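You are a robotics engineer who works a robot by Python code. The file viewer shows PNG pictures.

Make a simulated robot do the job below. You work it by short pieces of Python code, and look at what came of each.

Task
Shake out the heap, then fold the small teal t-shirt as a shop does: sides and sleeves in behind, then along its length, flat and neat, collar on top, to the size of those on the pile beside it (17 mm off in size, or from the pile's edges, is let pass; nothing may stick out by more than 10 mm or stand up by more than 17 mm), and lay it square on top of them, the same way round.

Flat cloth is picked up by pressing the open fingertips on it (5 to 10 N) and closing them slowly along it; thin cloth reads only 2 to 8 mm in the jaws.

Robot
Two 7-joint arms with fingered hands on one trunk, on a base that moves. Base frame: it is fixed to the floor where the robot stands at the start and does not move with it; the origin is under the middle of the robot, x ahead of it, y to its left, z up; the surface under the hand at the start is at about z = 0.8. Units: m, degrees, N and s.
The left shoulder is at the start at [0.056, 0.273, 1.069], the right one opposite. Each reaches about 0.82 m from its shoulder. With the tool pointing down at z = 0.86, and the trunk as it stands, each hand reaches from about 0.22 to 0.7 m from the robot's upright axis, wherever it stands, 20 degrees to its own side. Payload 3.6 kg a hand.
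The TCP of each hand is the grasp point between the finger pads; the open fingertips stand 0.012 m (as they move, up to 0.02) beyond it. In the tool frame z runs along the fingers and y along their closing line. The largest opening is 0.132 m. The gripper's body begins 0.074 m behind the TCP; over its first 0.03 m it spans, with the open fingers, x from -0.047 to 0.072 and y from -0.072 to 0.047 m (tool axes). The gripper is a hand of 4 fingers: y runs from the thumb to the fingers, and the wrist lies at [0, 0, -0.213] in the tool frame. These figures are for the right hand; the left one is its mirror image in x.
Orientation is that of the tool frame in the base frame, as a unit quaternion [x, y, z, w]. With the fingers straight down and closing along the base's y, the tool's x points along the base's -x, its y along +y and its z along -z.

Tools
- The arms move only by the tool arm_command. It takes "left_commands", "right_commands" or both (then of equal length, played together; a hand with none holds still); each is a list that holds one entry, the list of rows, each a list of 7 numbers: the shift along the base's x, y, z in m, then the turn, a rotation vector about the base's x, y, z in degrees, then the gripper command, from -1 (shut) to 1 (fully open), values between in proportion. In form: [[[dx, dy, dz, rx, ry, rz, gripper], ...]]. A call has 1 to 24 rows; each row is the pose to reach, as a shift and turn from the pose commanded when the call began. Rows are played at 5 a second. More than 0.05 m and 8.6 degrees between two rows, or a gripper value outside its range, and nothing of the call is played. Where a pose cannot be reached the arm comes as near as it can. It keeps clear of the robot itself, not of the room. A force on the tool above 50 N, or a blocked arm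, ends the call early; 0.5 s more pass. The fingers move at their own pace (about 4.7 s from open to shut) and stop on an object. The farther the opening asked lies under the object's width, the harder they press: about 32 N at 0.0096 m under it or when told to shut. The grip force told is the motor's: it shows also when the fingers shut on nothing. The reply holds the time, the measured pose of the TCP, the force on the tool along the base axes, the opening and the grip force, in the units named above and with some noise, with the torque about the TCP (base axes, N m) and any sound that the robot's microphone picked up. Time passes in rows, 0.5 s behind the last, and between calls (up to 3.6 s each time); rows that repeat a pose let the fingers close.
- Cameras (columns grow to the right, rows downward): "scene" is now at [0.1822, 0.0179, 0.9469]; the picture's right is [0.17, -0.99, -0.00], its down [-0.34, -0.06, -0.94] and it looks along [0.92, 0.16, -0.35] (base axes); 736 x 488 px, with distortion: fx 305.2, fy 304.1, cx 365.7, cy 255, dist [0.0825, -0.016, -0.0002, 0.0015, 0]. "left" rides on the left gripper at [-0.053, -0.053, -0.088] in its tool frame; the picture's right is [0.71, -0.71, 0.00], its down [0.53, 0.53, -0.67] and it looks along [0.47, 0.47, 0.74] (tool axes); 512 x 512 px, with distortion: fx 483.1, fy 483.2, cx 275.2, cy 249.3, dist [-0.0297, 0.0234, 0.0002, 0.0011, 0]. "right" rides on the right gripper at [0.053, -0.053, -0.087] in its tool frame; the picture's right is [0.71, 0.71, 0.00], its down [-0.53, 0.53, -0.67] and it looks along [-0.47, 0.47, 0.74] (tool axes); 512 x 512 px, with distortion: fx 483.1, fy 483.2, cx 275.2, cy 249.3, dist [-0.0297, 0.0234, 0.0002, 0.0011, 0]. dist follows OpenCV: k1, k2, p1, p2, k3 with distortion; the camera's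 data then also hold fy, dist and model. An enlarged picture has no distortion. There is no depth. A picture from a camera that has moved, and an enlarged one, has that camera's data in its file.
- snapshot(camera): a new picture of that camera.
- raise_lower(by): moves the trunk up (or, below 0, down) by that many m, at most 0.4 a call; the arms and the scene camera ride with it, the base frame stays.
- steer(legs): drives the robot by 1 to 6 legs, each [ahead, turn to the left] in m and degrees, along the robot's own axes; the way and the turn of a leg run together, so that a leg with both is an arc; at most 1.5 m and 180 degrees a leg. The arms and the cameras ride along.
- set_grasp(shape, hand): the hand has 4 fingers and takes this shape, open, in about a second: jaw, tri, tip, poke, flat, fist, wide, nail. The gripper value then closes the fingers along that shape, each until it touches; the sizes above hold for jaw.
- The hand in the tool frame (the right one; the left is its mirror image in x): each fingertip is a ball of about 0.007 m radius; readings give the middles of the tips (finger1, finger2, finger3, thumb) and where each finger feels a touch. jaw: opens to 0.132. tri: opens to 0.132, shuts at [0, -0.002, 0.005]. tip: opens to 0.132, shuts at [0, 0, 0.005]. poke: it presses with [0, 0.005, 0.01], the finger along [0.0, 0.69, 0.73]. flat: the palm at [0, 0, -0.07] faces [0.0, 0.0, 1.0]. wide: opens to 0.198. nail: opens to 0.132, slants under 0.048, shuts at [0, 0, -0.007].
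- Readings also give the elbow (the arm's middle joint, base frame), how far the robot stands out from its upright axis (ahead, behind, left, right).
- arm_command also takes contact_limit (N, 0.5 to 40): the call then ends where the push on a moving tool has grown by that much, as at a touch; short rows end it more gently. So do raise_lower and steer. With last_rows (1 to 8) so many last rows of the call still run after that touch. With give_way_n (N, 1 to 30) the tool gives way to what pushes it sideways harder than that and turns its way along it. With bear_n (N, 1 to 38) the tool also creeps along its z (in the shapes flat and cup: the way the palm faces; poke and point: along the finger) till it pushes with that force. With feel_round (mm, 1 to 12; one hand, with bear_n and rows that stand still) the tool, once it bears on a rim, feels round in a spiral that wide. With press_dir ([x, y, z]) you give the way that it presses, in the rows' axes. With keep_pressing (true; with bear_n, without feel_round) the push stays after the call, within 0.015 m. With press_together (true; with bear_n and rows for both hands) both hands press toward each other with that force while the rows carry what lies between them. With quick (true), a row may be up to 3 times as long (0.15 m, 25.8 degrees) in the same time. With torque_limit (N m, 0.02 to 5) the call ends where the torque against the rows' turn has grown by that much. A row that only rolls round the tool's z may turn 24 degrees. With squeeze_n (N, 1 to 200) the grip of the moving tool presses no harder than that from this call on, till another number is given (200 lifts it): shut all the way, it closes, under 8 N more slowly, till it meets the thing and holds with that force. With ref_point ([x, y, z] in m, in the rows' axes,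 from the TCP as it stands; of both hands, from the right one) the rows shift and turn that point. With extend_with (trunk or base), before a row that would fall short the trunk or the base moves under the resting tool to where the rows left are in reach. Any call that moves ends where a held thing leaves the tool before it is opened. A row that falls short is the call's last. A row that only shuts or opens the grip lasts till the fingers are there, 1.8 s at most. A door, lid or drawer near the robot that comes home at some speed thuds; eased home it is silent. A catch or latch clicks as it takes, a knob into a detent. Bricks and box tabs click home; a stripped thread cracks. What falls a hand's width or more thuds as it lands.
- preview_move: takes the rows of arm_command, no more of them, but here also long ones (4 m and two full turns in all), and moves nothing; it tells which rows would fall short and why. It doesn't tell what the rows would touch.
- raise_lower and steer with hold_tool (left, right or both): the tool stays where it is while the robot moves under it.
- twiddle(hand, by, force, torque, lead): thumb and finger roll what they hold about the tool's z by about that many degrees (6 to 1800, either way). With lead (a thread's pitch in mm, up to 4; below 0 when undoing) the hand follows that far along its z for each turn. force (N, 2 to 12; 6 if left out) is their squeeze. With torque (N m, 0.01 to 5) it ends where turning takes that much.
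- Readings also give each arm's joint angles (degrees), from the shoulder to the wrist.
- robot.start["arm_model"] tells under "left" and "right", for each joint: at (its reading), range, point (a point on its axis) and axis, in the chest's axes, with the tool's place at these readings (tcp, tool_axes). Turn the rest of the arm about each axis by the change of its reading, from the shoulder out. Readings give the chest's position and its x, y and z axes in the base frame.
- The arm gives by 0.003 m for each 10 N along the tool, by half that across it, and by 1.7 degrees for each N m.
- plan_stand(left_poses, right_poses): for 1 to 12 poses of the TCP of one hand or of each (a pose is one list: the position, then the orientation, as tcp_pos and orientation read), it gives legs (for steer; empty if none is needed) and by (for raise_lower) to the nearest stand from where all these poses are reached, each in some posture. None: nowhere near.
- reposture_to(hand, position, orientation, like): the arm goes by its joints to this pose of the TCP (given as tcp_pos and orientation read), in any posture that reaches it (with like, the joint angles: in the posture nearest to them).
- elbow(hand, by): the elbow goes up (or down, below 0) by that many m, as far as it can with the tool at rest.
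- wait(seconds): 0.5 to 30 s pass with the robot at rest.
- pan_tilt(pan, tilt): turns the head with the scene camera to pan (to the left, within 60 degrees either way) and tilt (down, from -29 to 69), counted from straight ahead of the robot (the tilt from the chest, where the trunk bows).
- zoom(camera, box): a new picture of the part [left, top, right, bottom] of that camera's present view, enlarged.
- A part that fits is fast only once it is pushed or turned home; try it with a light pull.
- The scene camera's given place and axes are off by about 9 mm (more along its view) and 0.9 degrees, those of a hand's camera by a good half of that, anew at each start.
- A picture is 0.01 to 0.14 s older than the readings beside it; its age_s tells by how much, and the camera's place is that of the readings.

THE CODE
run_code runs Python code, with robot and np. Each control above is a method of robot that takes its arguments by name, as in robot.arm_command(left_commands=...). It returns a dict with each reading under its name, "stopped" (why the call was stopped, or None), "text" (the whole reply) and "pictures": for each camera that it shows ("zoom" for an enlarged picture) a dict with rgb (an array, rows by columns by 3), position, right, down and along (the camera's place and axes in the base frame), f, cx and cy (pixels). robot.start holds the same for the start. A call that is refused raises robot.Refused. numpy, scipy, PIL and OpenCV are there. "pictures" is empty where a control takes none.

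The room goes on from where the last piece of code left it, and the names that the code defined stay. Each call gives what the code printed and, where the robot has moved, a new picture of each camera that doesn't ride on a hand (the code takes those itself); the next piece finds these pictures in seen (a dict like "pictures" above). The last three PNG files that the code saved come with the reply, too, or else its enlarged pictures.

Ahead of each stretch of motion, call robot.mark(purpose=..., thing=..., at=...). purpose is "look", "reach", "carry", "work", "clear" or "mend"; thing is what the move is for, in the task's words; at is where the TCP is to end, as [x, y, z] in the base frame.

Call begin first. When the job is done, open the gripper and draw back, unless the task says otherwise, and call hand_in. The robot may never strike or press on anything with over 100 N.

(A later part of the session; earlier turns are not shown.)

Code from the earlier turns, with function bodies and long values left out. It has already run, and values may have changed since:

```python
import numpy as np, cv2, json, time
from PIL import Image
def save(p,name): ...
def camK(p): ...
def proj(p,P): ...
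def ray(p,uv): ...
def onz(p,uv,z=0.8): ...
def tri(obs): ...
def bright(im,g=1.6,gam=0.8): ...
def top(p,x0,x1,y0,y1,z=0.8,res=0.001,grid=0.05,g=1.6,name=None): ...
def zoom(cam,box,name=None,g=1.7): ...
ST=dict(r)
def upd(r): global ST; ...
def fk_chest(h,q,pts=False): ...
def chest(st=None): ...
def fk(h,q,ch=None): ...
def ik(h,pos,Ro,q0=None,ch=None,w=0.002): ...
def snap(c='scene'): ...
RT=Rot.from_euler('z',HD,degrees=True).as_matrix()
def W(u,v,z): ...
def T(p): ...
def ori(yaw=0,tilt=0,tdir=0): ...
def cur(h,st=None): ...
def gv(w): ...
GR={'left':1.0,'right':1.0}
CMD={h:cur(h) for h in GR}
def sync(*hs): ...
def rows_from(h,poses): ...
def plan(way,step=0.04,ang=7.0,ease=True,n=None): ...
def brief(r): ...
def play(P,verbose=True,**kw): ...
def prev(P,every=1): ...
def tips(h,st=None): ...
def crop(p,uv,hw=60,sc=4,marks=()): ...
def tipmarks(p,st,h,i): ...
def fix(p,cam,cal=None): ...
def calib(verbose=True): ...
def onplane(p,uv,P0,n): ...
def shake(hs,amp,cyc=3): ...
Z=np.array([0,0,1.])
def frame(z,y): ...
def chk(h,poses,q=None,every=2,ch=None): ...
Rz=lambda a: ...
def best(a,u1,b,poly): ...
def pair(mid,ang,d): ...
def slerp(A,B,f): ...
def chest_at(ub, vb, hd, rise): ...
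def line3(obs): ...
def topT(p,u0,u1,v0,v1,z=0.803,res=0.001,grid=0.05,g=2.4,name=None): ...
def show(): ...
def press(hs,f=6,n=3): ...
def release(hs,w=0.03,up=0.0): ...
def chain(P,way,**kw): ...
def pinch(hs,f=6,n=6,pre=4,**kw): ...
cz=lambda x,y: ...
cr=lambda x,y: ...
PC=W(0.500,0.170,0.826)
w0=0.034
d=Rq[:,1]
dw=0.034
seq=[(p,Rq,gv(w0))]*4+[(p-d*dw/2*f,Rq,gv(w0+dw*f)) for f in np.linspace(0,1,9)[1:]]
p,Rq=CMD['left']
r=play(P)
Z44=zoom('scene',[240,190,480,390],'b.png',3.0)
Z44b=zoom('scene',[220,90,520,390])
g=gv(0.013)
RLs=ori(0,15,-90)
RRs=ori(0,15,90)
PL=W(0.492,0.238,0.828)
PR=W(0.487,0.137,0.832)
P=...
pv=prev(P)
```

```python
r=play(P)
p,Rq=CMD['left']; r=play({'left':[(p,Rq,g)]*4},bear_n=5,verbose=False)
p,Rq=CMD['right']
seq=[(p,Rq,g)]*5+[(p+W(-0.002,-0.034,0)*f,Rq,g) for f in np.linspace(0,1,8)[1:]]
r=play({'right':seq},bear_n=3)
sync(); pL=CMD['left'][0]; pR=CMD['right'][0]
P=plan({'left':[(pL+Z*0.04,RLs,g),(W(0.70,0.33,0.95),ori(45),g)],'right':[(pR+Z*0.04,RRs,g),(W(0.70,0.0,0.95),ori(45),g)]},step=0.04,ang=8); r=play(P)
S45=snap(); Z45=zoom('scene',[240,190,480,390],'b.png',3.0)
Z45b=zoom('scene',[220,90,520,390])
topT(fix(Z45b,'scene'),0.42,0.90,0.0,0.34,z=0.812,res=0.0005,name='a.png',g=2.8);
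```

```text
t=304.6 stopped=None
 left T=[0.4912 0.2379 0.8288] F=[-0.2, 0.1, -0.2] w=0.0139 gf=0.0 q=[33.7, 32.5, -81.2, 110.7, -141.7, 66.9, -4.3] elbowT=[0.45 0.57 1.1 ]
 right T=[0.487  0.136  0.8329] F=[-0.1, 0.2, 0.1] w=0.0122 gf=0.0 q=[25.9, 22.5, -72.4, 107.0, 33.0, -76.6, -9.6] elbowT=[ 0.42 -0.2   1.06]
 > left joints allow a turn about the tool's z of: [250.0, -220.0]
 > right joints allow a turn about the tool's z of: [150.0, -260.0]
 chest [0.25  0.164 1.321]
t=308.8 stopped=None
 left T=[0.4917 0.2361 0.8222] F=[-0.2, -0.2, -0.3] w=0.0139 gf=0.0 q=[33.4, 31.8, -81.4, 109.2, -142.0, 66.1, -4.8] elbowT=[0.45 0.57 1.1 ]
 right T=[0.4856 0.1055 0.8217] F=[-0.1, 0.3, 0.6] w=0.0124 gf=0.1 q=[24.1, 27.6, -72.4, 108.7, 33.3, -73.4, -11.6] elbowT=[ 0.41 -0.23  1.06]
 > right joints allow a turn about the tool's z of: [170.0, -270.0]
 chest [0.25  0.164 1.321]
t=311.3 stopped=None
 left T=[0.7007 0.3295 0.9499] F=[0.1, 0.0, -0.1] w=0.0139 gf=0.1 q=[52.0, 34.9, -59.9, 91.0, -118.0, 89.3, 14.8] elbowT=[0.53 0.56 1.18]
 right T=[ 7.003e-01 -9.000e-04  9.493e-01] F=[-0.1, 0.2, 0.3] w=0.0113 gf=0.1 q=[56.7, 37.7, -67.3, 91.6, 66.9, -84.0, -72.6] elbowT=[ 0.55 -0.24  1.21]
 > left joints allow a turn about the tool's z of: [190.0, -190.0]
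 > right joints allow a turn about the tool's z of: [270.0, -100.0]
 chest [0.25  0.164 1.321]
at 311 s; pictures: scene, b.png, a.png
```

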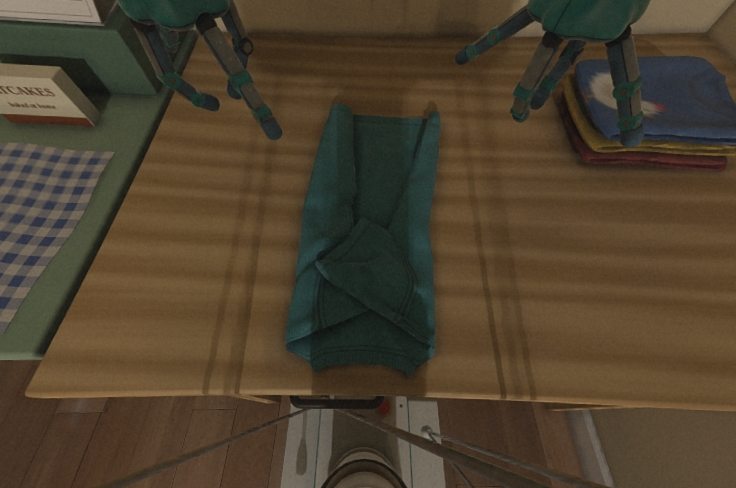

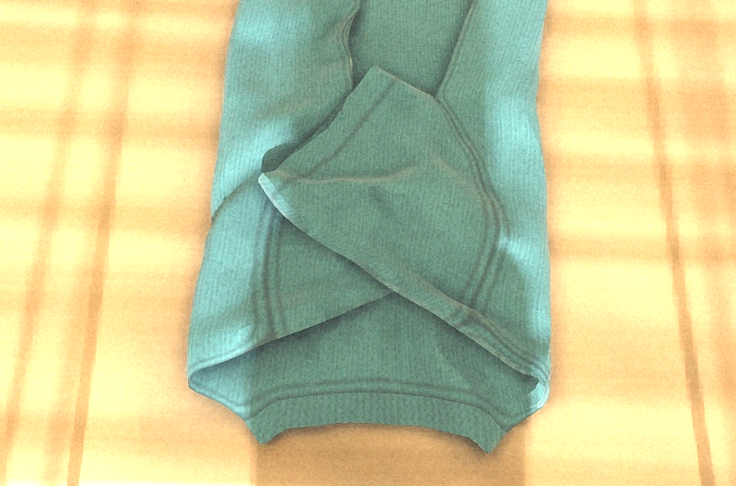

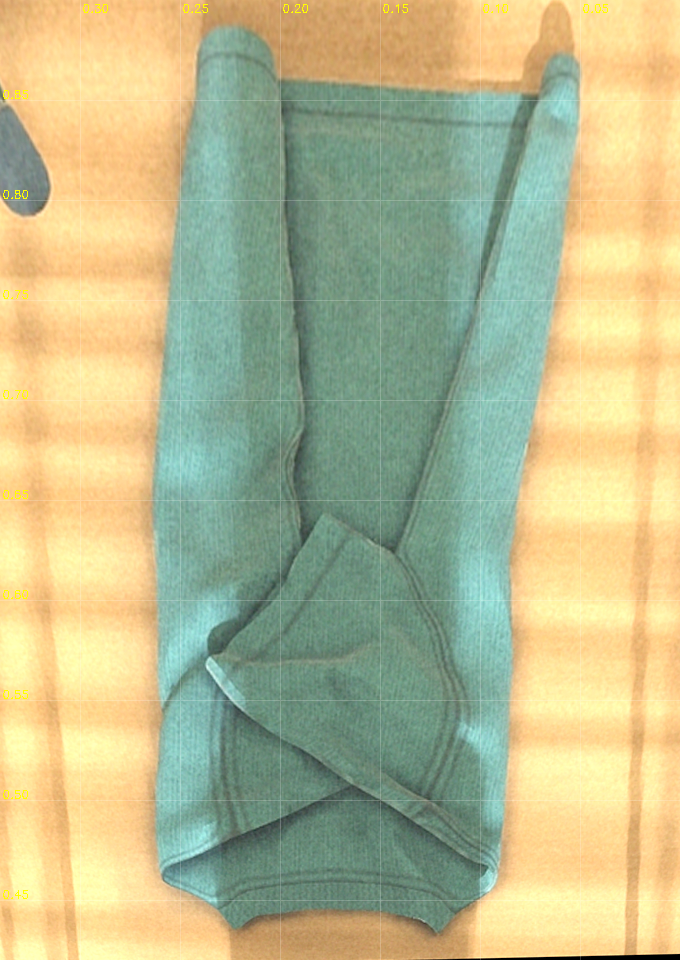

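```python
zz=zoom('scene',[220,90,520,390],'b.png',2.2)
topT(fix(zz,'scene'),0.42,0.90,0.0,0.34,z=0.812,res=0.0005,name='a.png',g=2.8)
s=snap('scene'); l=snap('left'); r_=snap('right')
im=np.zeros((512+488,1024,3),np.uint8)
im[:512,:512]=bright(l['rgb'],1.7); im[:512,512:]=bright(r_['rgb'],1.7); im[512:,:736]=bright(s['rgb'],1.7)
Image.fromarray(im).save('c.png')
print(ST['text'])
```

```text
time: 311.3
left_tcp_pos: [0.6524, 0.417, 0.9499]
left_orientation: [-0.443, 0.896, 0.0, -0.002]
left_contact_force: [0.1, 0.0, -0.1]
left_moment: [0.0, 0.01, 0.0]
left_width: 0.0139
left_grasp_force: 0.1
left_shape: tip
left_fingertips: [[-0.0935, -0.0002, -0.0069], [-0.0005, 0.013, 0.005], [0.0957, 0.0001, -0.0091], [-0.0001, -0.0127, 0.0054]]
left_joint angles: [52.0, 34.9, -59.9, 91.0, -118.0, 89.3, 14.8]
left_elbow: [0.4561, 0.6289, 1.1821]
right_tcp_pos: [0.6946, 0.0893, 0.9493]
right_orientation: [-0.443, 0.897, 0.0, -0.003]
right_contact_force: [-0.1, 0.2, 0.3]
right_moment: [-0.02, -0.01, 0.02]
right_width: 0.0113
right_grasp_force: 0.1
right_shape: tip
right_fingertips: [[0.0961, -0.0002, -0.0099], [-0.0001, 0.0135, 0.0052], [-0.0953, -0.0001, -0.0089], [-0.0003, -0.0133, 0.0062]]
right_joint angles: [56.7, 37.7, -67.3, 91.6, 66.9, -84.0, -72.6]
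right_elbow: [0.572, -0.1691, 1.2061]
left joints allow a turn about the tool's z of: [190.0, -190.0]
right joints allow a turn about the tool's z of: [270.0, -100.0]
trunk travel left (down, up): [-0.598, 0.077]
robot x, y, heading: [0.2248, 0.1964, 7.7]
stands out: [0.56, 0.26, 0.47, 0.48]
chest position: [0.2271, 0.1952, 1.3211]
chest axes: [[0.9912, 0.132, -0.0023], [-0.132, 0.9912, 0.0001], [0.0023, 0.0002, 1.0]]
head pan, tilt: [0.0, 61.9]
at 311 s; pictures: b.png, a.png, c.png
```

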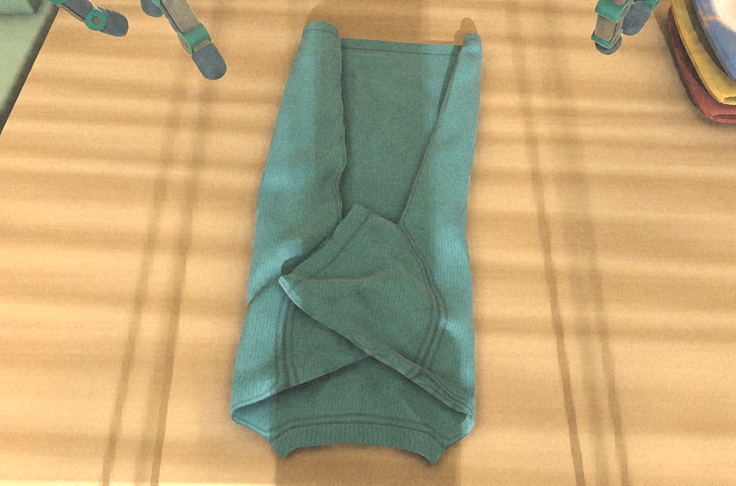

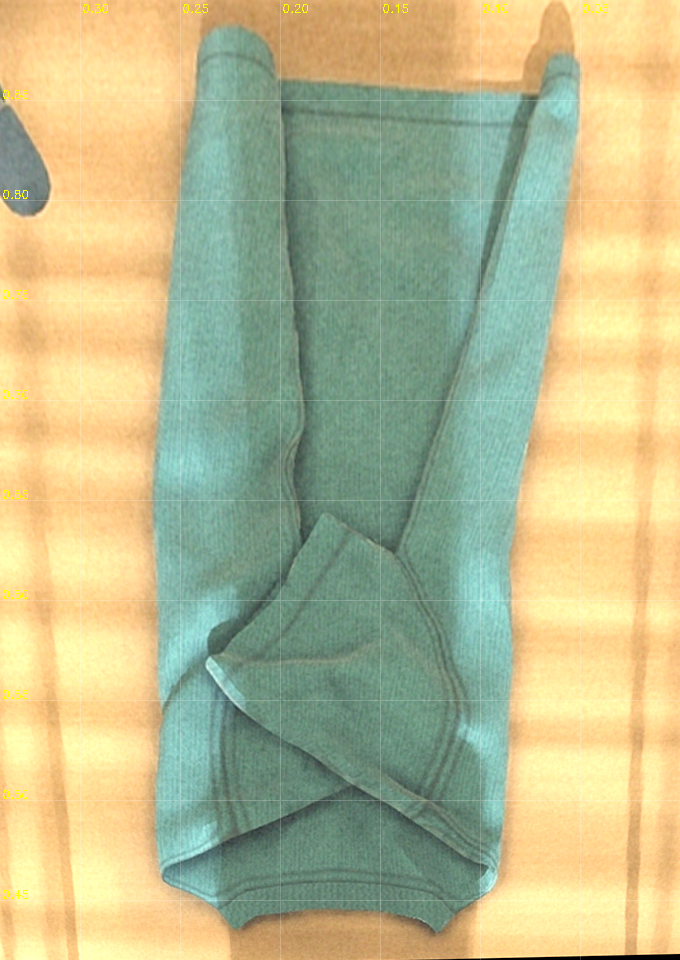

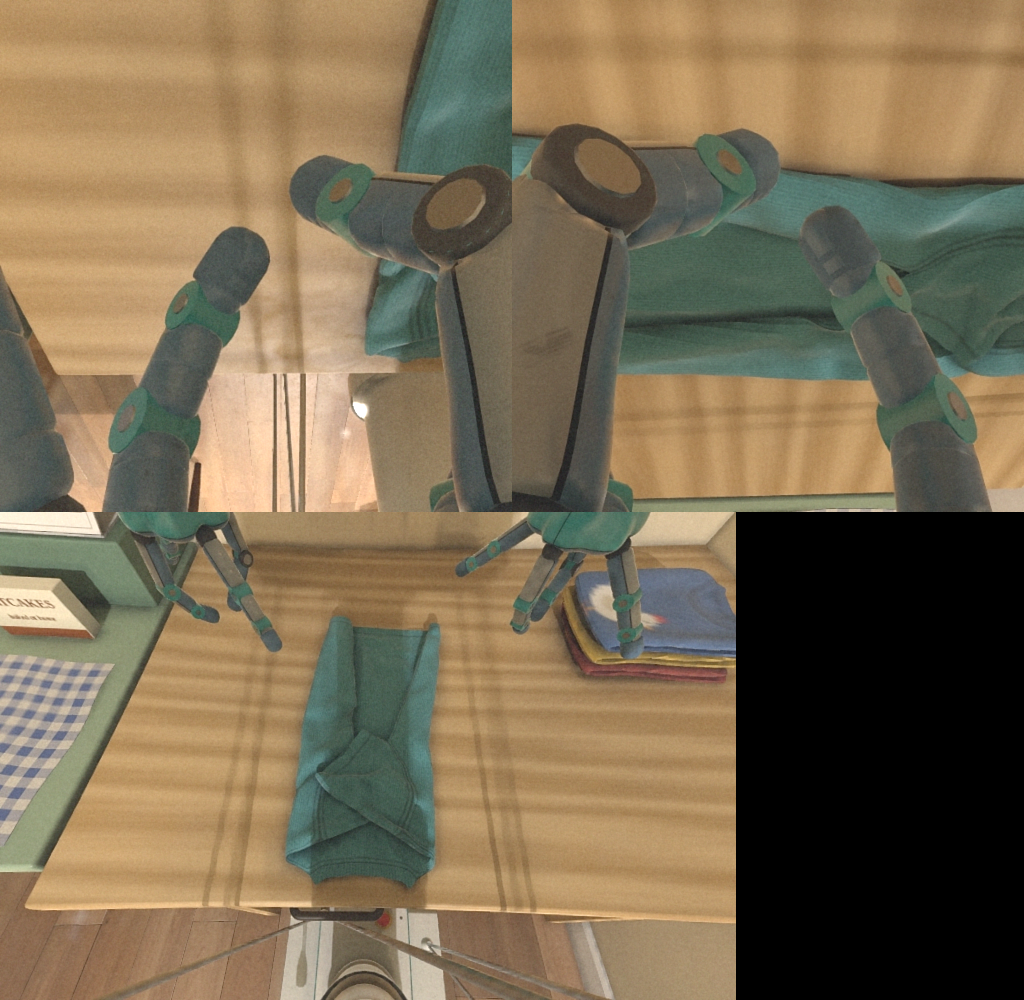

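```python
zA=zoom('scene',[325,90,385,150]); zB=zoom('scene',[395,90,455,150])
a=bright(zA['rgb'],2.4); b=bright(zB['rgb'],2.4); print(a.shape,b.shape)
Image.fromarray(np.hstack([a,b])).save('a.png')
HI=(fix(zA,'scene'),fix(zB,'scene'))
for rise in (0.10,0.14):
  ch=chest_at(0.248,0.166,0,rise)
  for h,v in(('left',0.25),('right',0.07)):
    for u,z in((0.85,0.90),(0.85,0.812),(0.87,0.88)):
        q,e,ea=ik(h,W(u,v,z),ori(90),None,ch); print(rise,h,u,z,q.round(),round(e,4),round(ea,1))
```

```text
(486, 736, 3) (486, 736, 3)
0.1 left 0.85 0.9 [  83.   12.  -52.   36. -114.   93.   36.] 0.0 0.0
0.1 left 0.85 0.812 [  79.    4.  -55.   19. -115.   82.   29.] 0.0001 0.0
0.1 left 0.87 0.88 [  88.    3.  -57.   11. -108.   85.   24.] 0.0029 0.9
0.1 right 0.85 0.9 [  84.   16.  -62.   39.   77.  -90. -142.] 0.0 0.0
0.1 right 0.85 0.812 [  79.    8.  -64.   26.   74.  -81. -148.] 0.0001 0.0
0.1 right 0.87 0.88 [  88.    4.  -62.   12.   77.  -85. -156.] 0.0011 0.3
0.14 left 0.85 0.9 [  80.    8.  -53.   28. -115.   88.   32.] 0.0 0.0
0.14 left 0.85 0.812 [  78.   -0.  -63.   11. -108.   74.   25.] 0.006 1.7
0.14 left 0.87 0.88 [  84.    2.  -63.   11. -105.   79.   24.] 0.0074 2.2
0.14 right 0.85 0.9 [  81.   12.  -63.   32.   75.  -86. -146.] 0.0 0.0
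0.14 right 0.85 0.812 [  78.    1.  -68.   11.   78.  -74. -156.] 0.0042 1.2
0.14 right 0.87 0.88 [  84.    3.  -68.   11.   81.  -79. -157.] 0.0056 1.7
at 311 s; pictures: a.png
```

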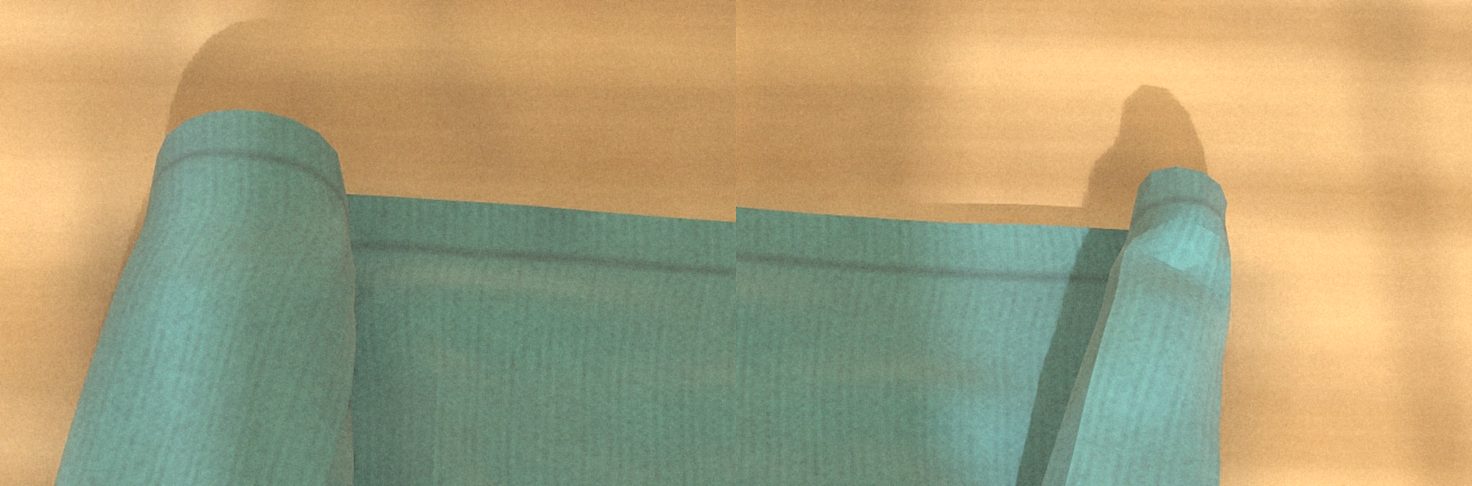

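```python
robot.mark(purpose='reach',thing='hem corners of the teal t-shirt',at=W(0.91,0.28,0.87).tolist())
r=upd(robot.raise_lower(by=-0.18,hold_tool='both')); brief(r); sync()
P=plan({'left':[(W(0.91,0.29,0.87),ori(90,18,0),gv(0.03))],'right':[(W(0.91,0.02,0.87),ori(90,18,0),gv(0.03))]})
pv=prev(P)
chk('left',P['left'],every=3); chk('right',P['right'],every=3)
```

```text
t=314.5 stopped=None
 left T=[0.7009 0.3299 0.95  ] F=[-0.5, 0.3, -0.2] w=0.0139 gf=0.0 q=[66.4, 40.8, -47.5, 102.2, -101.7, 108.0, 22.6] elbowT=[0.57 0.57 1.08]
 right T=[ 7.002e-01 -6.000e-04  9.505e-01] F=[-0.2, 0.1, 0.3] w=0.0113 gf=0.1 q=[71.6, 45.1, -55.5, 102.9, 83.5, -101.4, -65.9] elbowT=[ 0.57 -0.25  1.11]
 chest [0.257 0.164 1.142]
every row is in reach
left fingertips at the last pose, as now bent (base frame): [[0.849, 0.498, 0.877], [0.853, 0.403, 0.861], [0.874, 0.309, 0.878], [0.878, 0.406, 0.869]]
right fingertips at the last pose, as now bent (base frame): [[0.909, 0.042, 0.878], [0.888, 0.136, 0.86], [0.884, 0.232, 0.878], [0.913, 0.139, 0.867]]
[0.72 0.33 0.94] [  66.   40.  -48.   99. -104.  106.   23.] 0.0 0.0 [0.57 0.57 1.08]
[0.81 0.31 0.91] [  68.   32.  -51.   80. -116.   95.   30.] 0.0 0.0 [0.58 0.53 1.07]
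[0.9  0.29 0.88] [  73.   20.  -53.   52. -125.   80.   38.] 0.0 0.0 [0.6  0.46 1.07]
[0.91 0.29 0.87] [  75.   17.  -53.   45. -126.   77.   38.] 0.0 0.0 [0.6  0.44 1.08]
[0.72 0.   0.94] [  72.   44.  -57.  100.   81. -100.  -71.] 0.0 0.0 [ 0.58 -0.25  1.11]
[0.81 0.01 0.91] [  75.   37.  -64.   81.   72.  -90. -101.] 0.0 0.0 [ 0.59 -0.21  1.11]
[0.9  0.02 0.88] [  78.   27.  -68.   55.   68.  -75. -132.] 0.0 0.0 [ 0.6  -0.15  1.1 ]
[0.91 0.02 0.87] [  78.   24.  -68.   49.   68.  -72. -138.] 0.0 0.0 [ 0.6  -0.14  1.1 ]
at 314 s; pictures: scene
```

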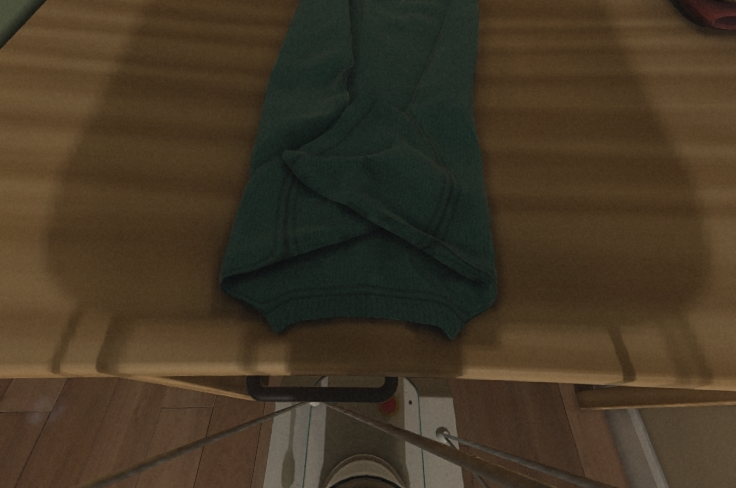

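```python
r=upd(robot.pan_tilt(pan=0,tilt=30))
r=play(P)
l=snap('left'); r_=snap('right'); s=snap('scene')
Image.fromarray(np.hstack([bright(l['rgb'],1.9),bright(r_['rgb'],1.9)])).save('a.png')
for h,p in(('left',l),('right',r_)):
    print(h,proj(fix(p,h),[W(0.858,0.22,0.82),W(0.852,0.06,0.82)]).round())
print(proj(fix(s,'scene'),[W(0.858,0.22,0.82),W(0.852,0.06,0.82)]).round())
```

```text
t=318.0 stopped=None
 left T=[0.909  0.2902 0.8691] F=[-0.1, 0.2, 0.0] w=0.0309 gf=0.1 q=[76.6, 19.1, -59.0, 46.1, -120.5, 75.4, 40.0] elbowT=[0.6  0.45 1.09]
 right T=[0.9098 0.0203 0.8692] F=[-0.4, 0.1, 0.1] w=0.0290 gf=0.0 q=[77.4, 24.3, -65.6, 50.1, 66.0, -72.6, -138.7] elbowT=[ 0.6  -0.14  1.1 ]
 > left joints allow a turn about the tool's z of: [210.0, -140.0]
 > right joints allow a turn about the tool's z of: [340.0, -30.0]
 chest [0.257 0.164 1.141]
left [[288. 364.]
 [475. 486.]]
right [[ 89. 466.]
 [333. 338.]]
[[336. 234.]
 [438. 238.]]
at 318 s; pictures: scene, a.png
```

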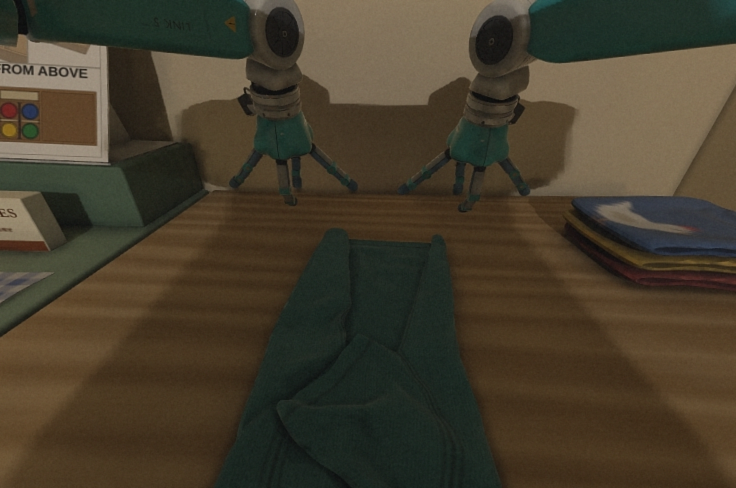

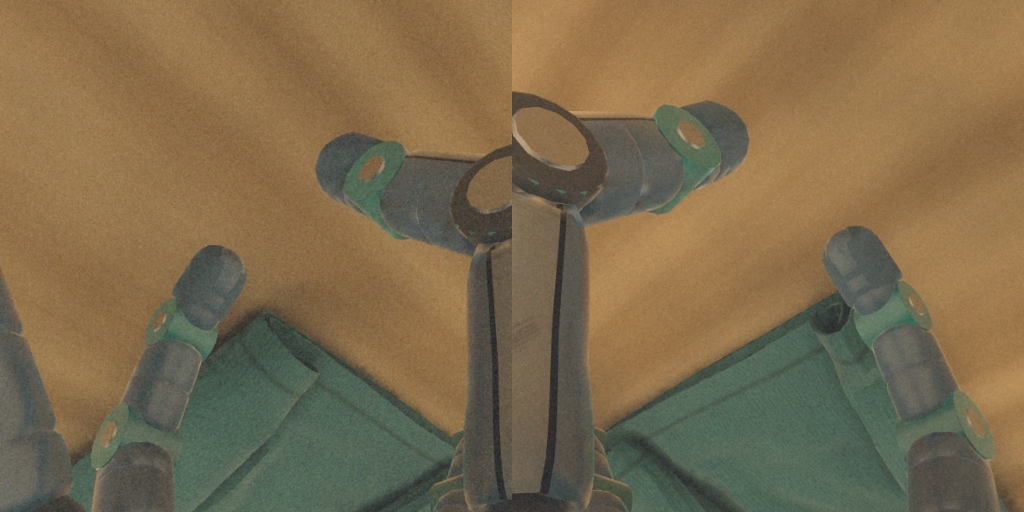

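```python
zl=zoom('left',[220,280,380,440]); zr=zoom('right',[250,260,410,420])
Image.fromarray(np.hstack([bright(zl['rgb'],2.6),bright(zr['rgb'],2.6)])).save('a.png')
zs=zoom('scene',[300,190,480,310],'b.png',3.2)
print(zl['rgb'].shape)
```

```text
(512, 512, 3)
at 318 s; pictures: a.png, b.png
```

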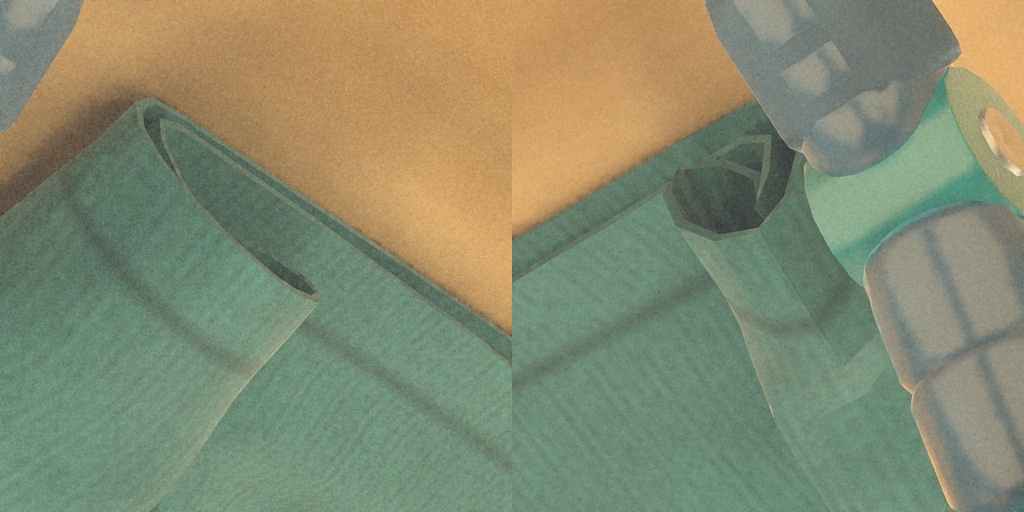

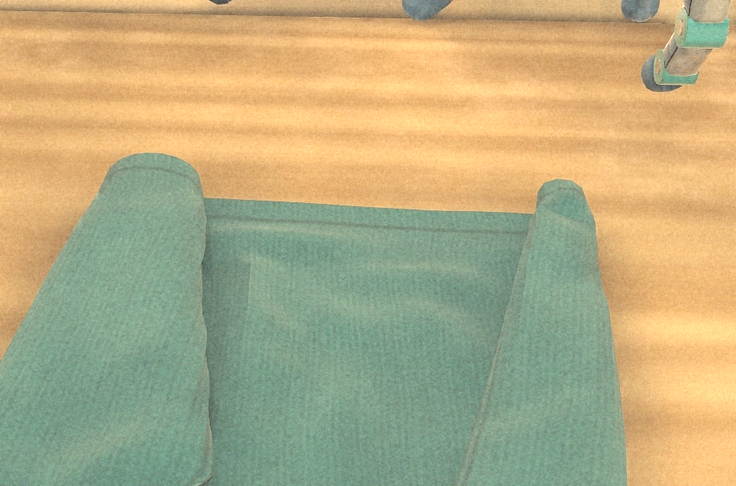

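```python
import cv2
def sideT(p,u,v0,v1,z0,z1,res=0.0002,g=2.6,du=0.0,grid=0.01):
    vs=np.arange(v1,v0,-res); zs=np.arange(z1,z0,-res)
    Vv,Zz=np.meshgrid(vs,zs); Pp=np.stack([u+du*(Vv-(v0+v1)/2),Vv,Zz],-1)@RT.T
    uv=proj(p,Pp).astype(np.float32)
    im=cv2.remap(bright(p['rgb'],g),uv[...,0],uv[...,1],cv2.INTER_LINEAR).copy()
    for v in np.arange(np.ceil(v0/grid)*grid,v1,grid):
        x=int((v1-v)/res); cv2.line(im,(x,0),(x,8),(255,255,0),1); cv2.putText(im,'%.2f'%v,(x-14,22),0,0.35,(255,255,0))
    for z in np.arange(np.ceil(z0/grid)*grid,z1,grid):
        y=int((z1-z)/res); cv2.line(im,(0,y),(8,y),(255,255,0),1); cv2.putText(im,'%.2f'%z,(10,y+4),0,0.35,(255,255,0))
    return im
L,Rr,S=fix(zl,'left'),fix(zr,'right'),fix(zs,'scene')
print('hem left',T(onz(L,[(330,232),(500,348)],0.803)).round(4))
print('hem right',T(onz(Rr,[(10,232),(200,125)],0.803)).round(4))
print('hem scene',T(onz(S,[(215,199),(528,212)],0.806)).round(4))
a=sideT(L,0.859,0.17,0.27,0.79,0.85); b=sideT(Rr,0.852,0.02,0.12,0.79,0.85)
c=sideT(S,0.859,0.17,0.27,0.79,0.85,g=3.2); d=sideT(S,0.852,0.02,0.12,0.79,0.85,g=3.2)
Image.fromarray(np.vstack([np.hstack([a,b]),np.hstack([c,d])])).save('a.png')
```

```text
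hem left [[0.8636 0.1963 0.803 ]
 [0.8627 0.1547 0.803 ]]
hem right [[0.8639 0.0969 0.803 ]
 [0.862  0.0645 0.803 ]]
hem scene [[0.8699 0.1961 0.806 ]
 [0.8646 0.0702 0.806 ]]
at 318 s; pictures: a.png
```

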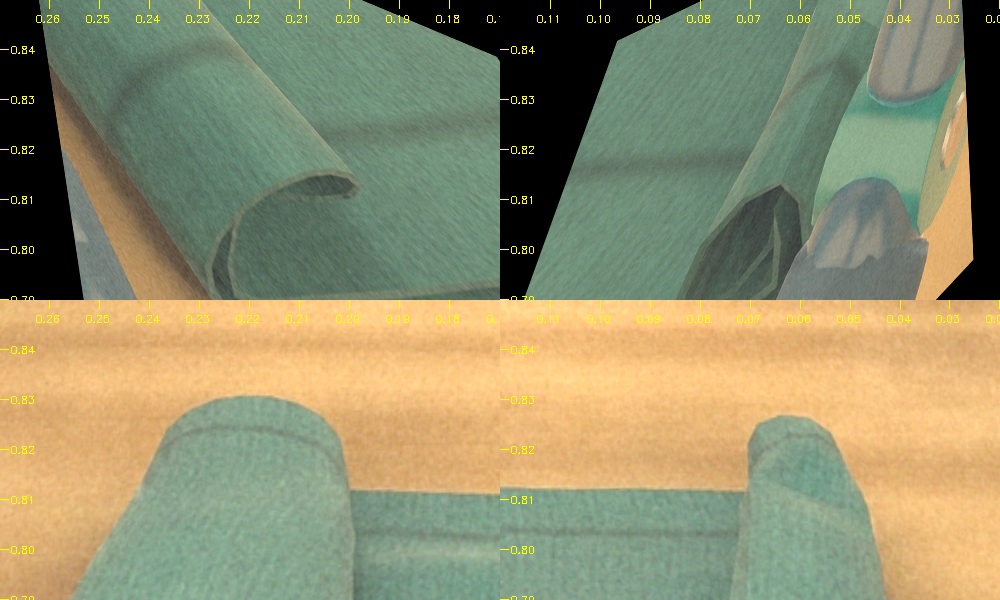

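```python
a=sideT(L,0.8642,0.17,0.27,0.79,0.85); b=sideT(Rr,0.862,0.02,0.12,0.79,0.85)
c=sideT(S,0.870,0.17,0.27,0.79,0.85,g=3.2); d=sideT(S,0.866,0.02,0.12,0.79,0.85,g=3.2)
Image.fromarray(np.vstack([np.hstack([a,b]),np.hstack([c,d])])).save('a.png')
print(T(L['position']),T(Rr['position']))
zr2=zoom('right',[290,285,370,365],'b.png',3.2)
zl2=zoom('left',[250,300,330,380],'c.png',3.2)
```

```text
[0.93256175 0.34210428 0.9664311 ] [ 0.92953729 -0.02329151  0.96175377]
at 318 s; pictures: a.png, b.png, c.png
```

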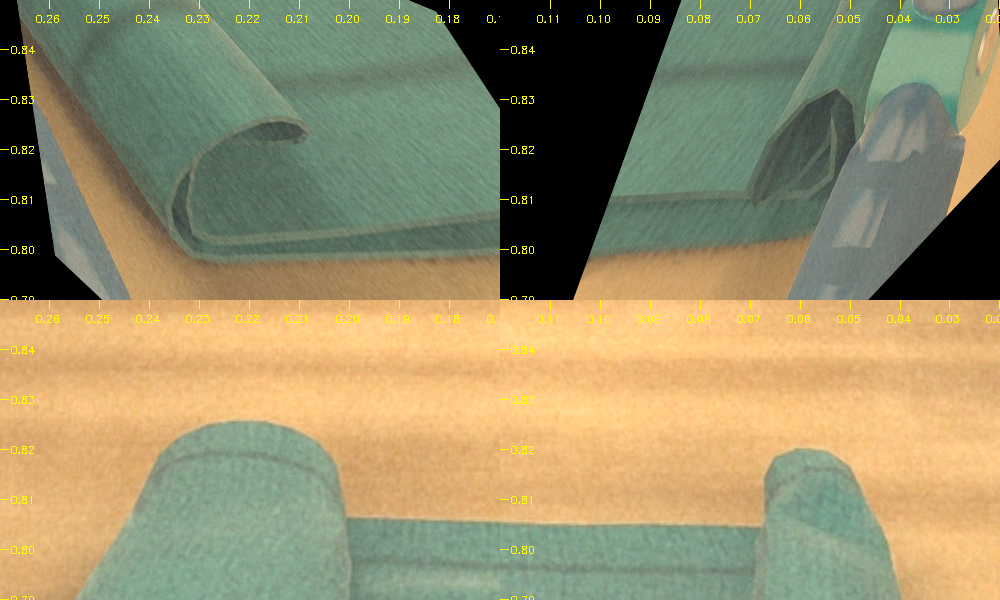

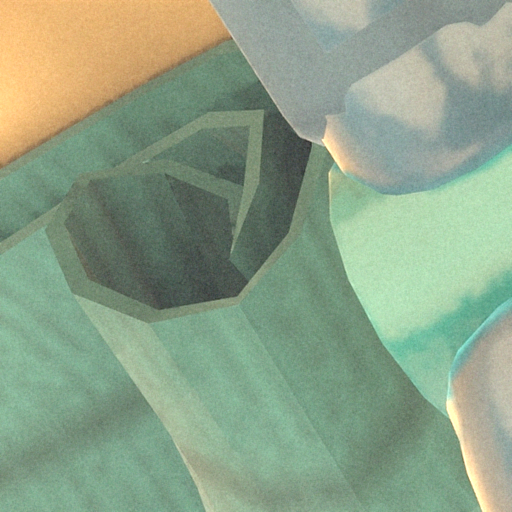

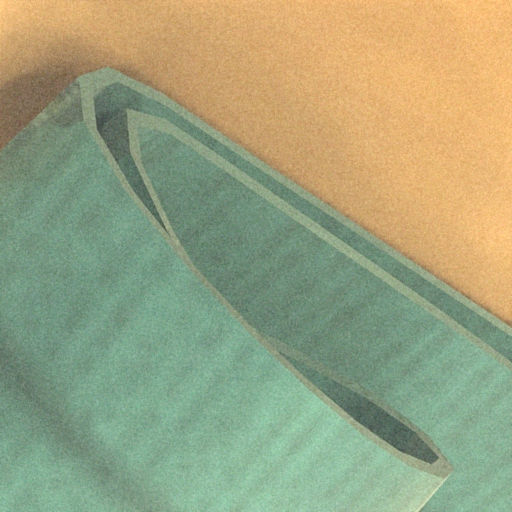

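```python
robot.mark(purpose='reach',thing='right hem corner of the teal t-shirt',at=W(0.853,0.059,0.825).tolist())
P=plan({'left':[(W(0.85,0.229,0.86),ori(135),gv(0.013)),(W(0.85,0.229,0.822),ori(135),gv(0.013))],
        'right':[(W(0.853,0.059,0.865),ori(0),gv(0.036)),(W(0.853,0.059,0.827),ori(0),gv(0.036))]},step=0.025)
pv=prev(P)
if 'every row is in reach' in pv['text']:
    r=play(P)
    l=snap('left'); r_=snap('right')
    Image.fromarray(np.hstack([bright(l['rgb'],2.2),bright(r_['rgb'],2.2)])).save('a.png')
    zs=zoom('scene',[300,170,480,290],'b.png',3.2)
    print(T(tips('left')).round(3),T(tips('right')).round(3))
```

```text
left hand would fall short: row 16 (row 16: the arm is stretched; short by 0.009 m and 0.0 degrees; the last pose is in reach with the trunk moved by -0.05 m; with extend_with the robot looks for a place from which the rows are in reach)
left fingertips at the last pose, as now bent (base frame): [[0.738, 0.394, 0.829], [0.799, 0.319, 0.817], [0.888, 0.278, 0.83], [0.825, 0.353, 0.816]]
right fingertips at the last pose, as now bent (base frame): [[0.742, 0.156, 0.836], [0.835, 0.19, 0.821], [0.933, 0.181, 0.835], [0.841, 0.147, 0.82]]
at 318 s; pictures: scene
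```

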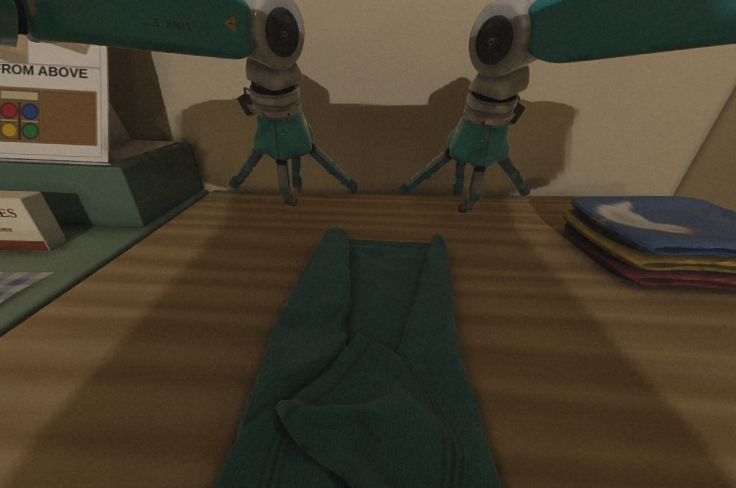

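```python
RL=ori(135,7,20)
P=plan({'left':[(W(0.848,0.229,0.86),RL,gv(0.013)),(W(0.848,0.229,0.822),RL,gv(0.013))],
        'right':[(W(0.853,0.059,0.865),ori(0),gv(0.036)),(W(0.853,0.059,0.827),ori(0),gv(0.036))]},step=0.025)
pv=prev(P)
if 'every row is in reach' in pv['text']:
    r=play(P)
    l=snap('left'); r_=snap('right')
    Image.fromarray(np.hstack([bright(l['rgb'],2.2),bright(r_['rgb'],2.2)])).save('a.png')
    zs=zoom('scene',[300,170,480,290],'b.png',3.2)
    print(T(tips('left')).round(3),T(tips('right')).round(3))
```

```text
every row is in reach
left fingertips at the last pose, as now bent (base frame): [[0.735, 0.393, 0.824], [0.797, 0.319, 0.814], [0.885, 0.277, 0.835], [0.823, 0.353, 0.819]]
right fingertips at the last pose, as now bent (base frame): [[0.742, 0.156, 0.836], [0.835, 0.19, 0.821], [0.933, 0.181, 0.835], [0.841, 0.147, 0.82]]
t=321.5 stopped=None
 left T=[0.8469 0.2291 0.821 ] F=[-0.2, -0.1, 0.2] w=0.0134 gf=0.1 q=[75.5, 7.5, -57.1, 38.2, -121.3, 83.0, 86.8] elbowT=[0.59 0.39 1.07]
 right T=[0.8528 0.0585 0.8256] F=[-0.1, -0.1, 0.3] w=0.0344 gf=0.0 q=[76.7, 11.2, -57.3, 32.1, 67.7, -84.6, -57.4] elbowT=[ 0.6  -0.07  1.08]
 > left joints allow a turn about the tool's z of: [260.0, -90.0]
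 > right joints allow a turn about the tool's z of: [230.0, -110.0]
 chest [0.257 0.164 1.142]
[[0.78  0.294 0.823]
 [0.838 0.221 0.814]
 [0.913 0.161 0.834]
 [0.857 0.239 0.818]] [[0.757 0.058 0.835]
 [0.853 0.083 0.821]
 [0.948 0.059 0.835]
 [0.853 0.033 0.82 ]]
at 322 s; pictures: scene, a.png, b.png
```

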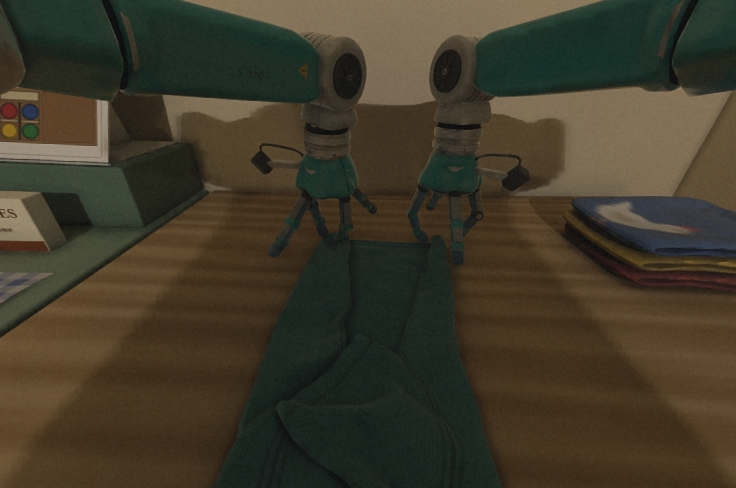

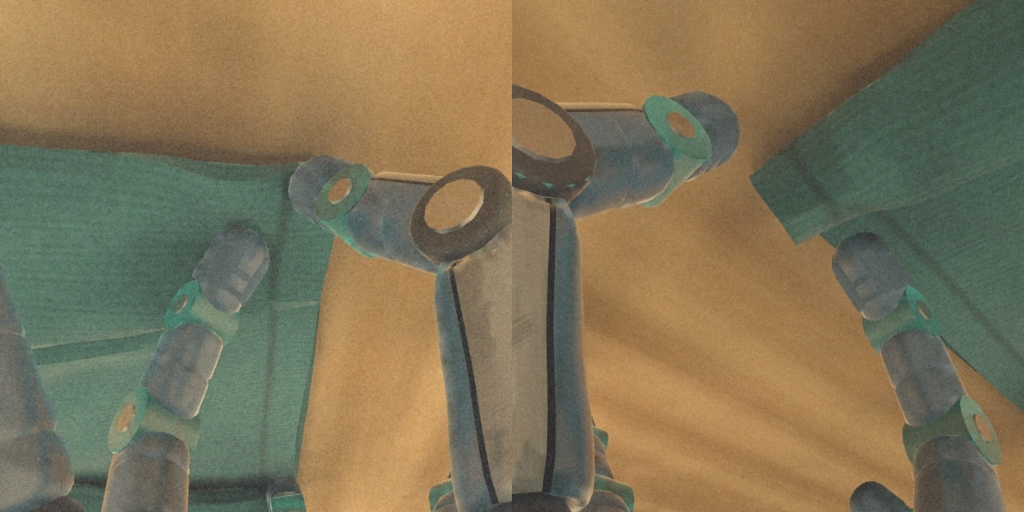

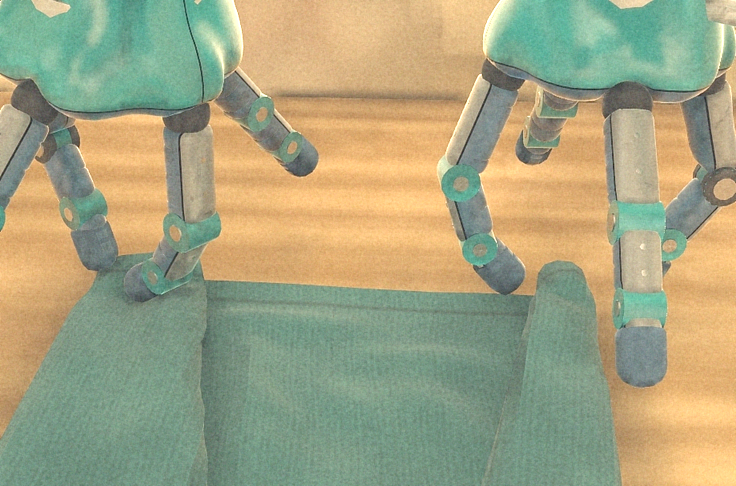

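```python
robot.mark(purpose='work',thing='right hem corner of the teal t-shirt',at=W(0.853,0.103,0.825).tolist())
r=play({'left':[(CMD['left'][0]-Z*0.004,CMD['left'][1],GR['left'])]*5},bear_n=7)
p,Rq=CMD['right']; p=p-Z*0.002
r=play({'right':[(p,Rq,gv(w)) for w in(0.026,0.018,0.010,0.003)]+[(p,Rq,-1.0)]},squeeze_n=10)
print(T(tips('right')).round(4))
l=snap('left'); r_=snap('right')
Image.fromarray(np.hstack([bright(l['rgb'],2.2),bright(r_['rgb'],2.2)])).save('a.png')
zs=zoom('scene',[300,170,480,290],'b.png',3.2)
```

```text
t=323.0 stopped=None
 left T=[0.8478 0.2285 0.8163] F=[-1.2, 0.1, 7.2] w=0.0132 gf=0.0 q=[75.5, 6.7, -57.2, 36.1, -121.2, 82.0, 85.8] elbowT=[0.59 0.38 1.07]
 right T=[0.8524 0.0584 0.8263] F=[0.0, 0.1, 0.3] w=0.0344 gf=0.1 q=[76.7, 11.2, -57.3, 32.2, 67.7, -84.6, -57.4] elbowT=[ 0.6  -0.07  1.08]
 > left joints allow a turn about the tool's z of: [260.0, -90.0]
 chest [0.256 0.164 1.142]
t=325.4 stopped=None
 left T=[0.8486 0.2297 0.8173] F=[-0.1, 1.5, 8.4] w=0.0134 gf=0.0 q=[75.6, 6.8, -57.2, 36.1, -121.2, 82.1, 85.8] elbowT=[0.59 0.38 1.07]
 right T=[0.853  0.0587 0.8237] F=[0.0, -0.1, 0.4] w=0.0137 gf=9.6 q=[76.8, 10.8, -57.3, 31.3, 67.6, -84.3, -57.8] elbowT=[ 0.6  -0.07  1.08]
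 > right joints allow a turn about the tool's z of: [230.0, -110.0]
 chest [0.256 0.164 1.142]
[[0.7735 0.0583 0.8218]
 [0.8529 0.0645 0.8227]
 [0.9338 0.0593 0.8214]
 [0.8532 0.0509 0.8225]]
at 325 s; pictures: scene, a.png, b.png
```

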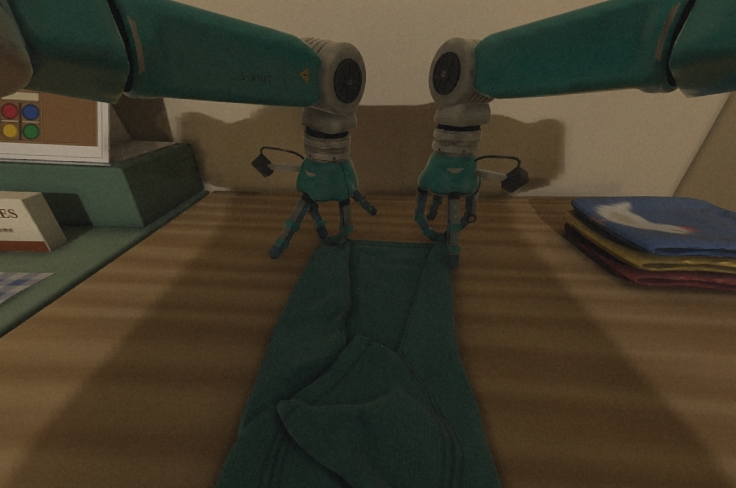

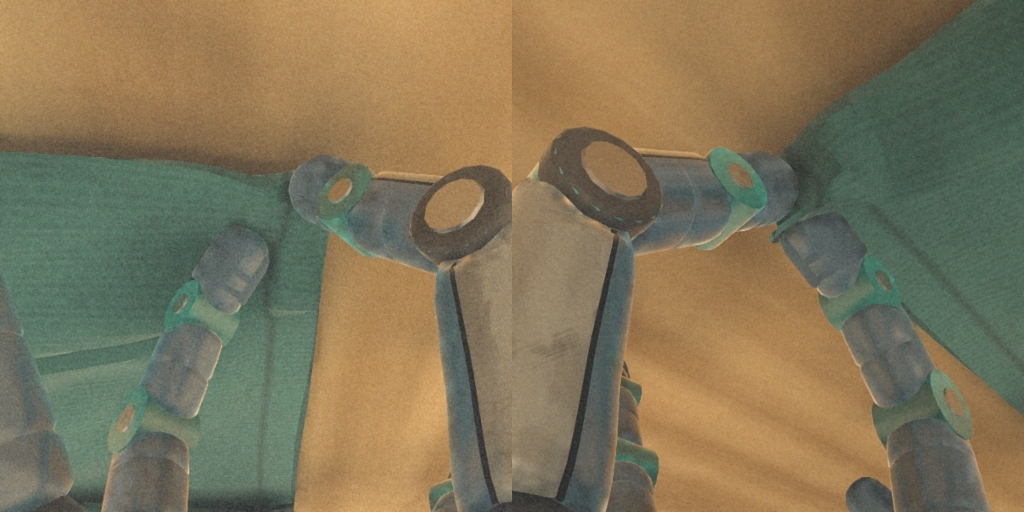

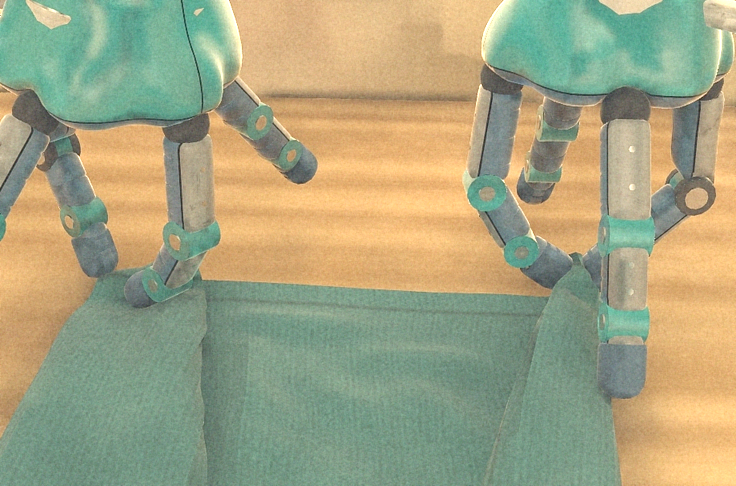

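```python
R0=ori(0)
P=plan({'right':[(W(0.853,0.070,0.838),R0,-1),(W(0.853,0.088,0.840),R0,-1),(W(0.853,0.104,0.831),R0,-1)]},step=0.009)
r=play(P)
print(T(tips('right')).round(4))
l=snap('left'); r_=snap('right')
Image.fromarray(np.hstack([bright(l['rgb'],2.2),bright(r_['rgb'],2.2)])).save('a.png')
zs=zoom('scene',[300,170,480,290],'b.png',3.2)
zz=zoom('scene',[200,200,560,440]); topT(fix(zz,'scene'),0.55,0.90,0.0,0.32,z=0.812,res=0.0005,name='c.png',g=3.2)
```

```text
OFF right 0.008321553865134931 0.32478973860932003
t=327.1 stopped=None
 left T=[0.8488 0.2298 0.8177] F=[-0.5, 2.2, 9.1] w=0.0126 gf=0.0 q=[75.7, 6.8, -57.2, 36.1, -121.2, 82.1, 85.8] elbowT=[0.59 0.38 1.07]
 right T=[0.852  0.0968 0.835 ] F=[-0.1, 0.1, 0.5] w=0.0105 gf=9.9 q=[85.2, -1.7, -60.0, 7.5, 73.1, -80.4, -65.9] elbowT=[0.58 0.01 1.11]
 > right hand out of reach, approached as far as the arm can: row 6 (row 6: the arm is stretched; short by 0.004 m and 0.0 degrees)
 > right joints allow a turn about the tool's z of: [240.0, -110.0]
 chest [0.256 0.164 1.142]
[[0.7779 0.0969 0.831 ]
 [0.8519 0.103  0.8324]
 [0.9347 0.0973 0.8341]
 [0.8529 0.0895 0.8314]]
at 327 s; pictures: scene, a.png, b.png, c.png
```

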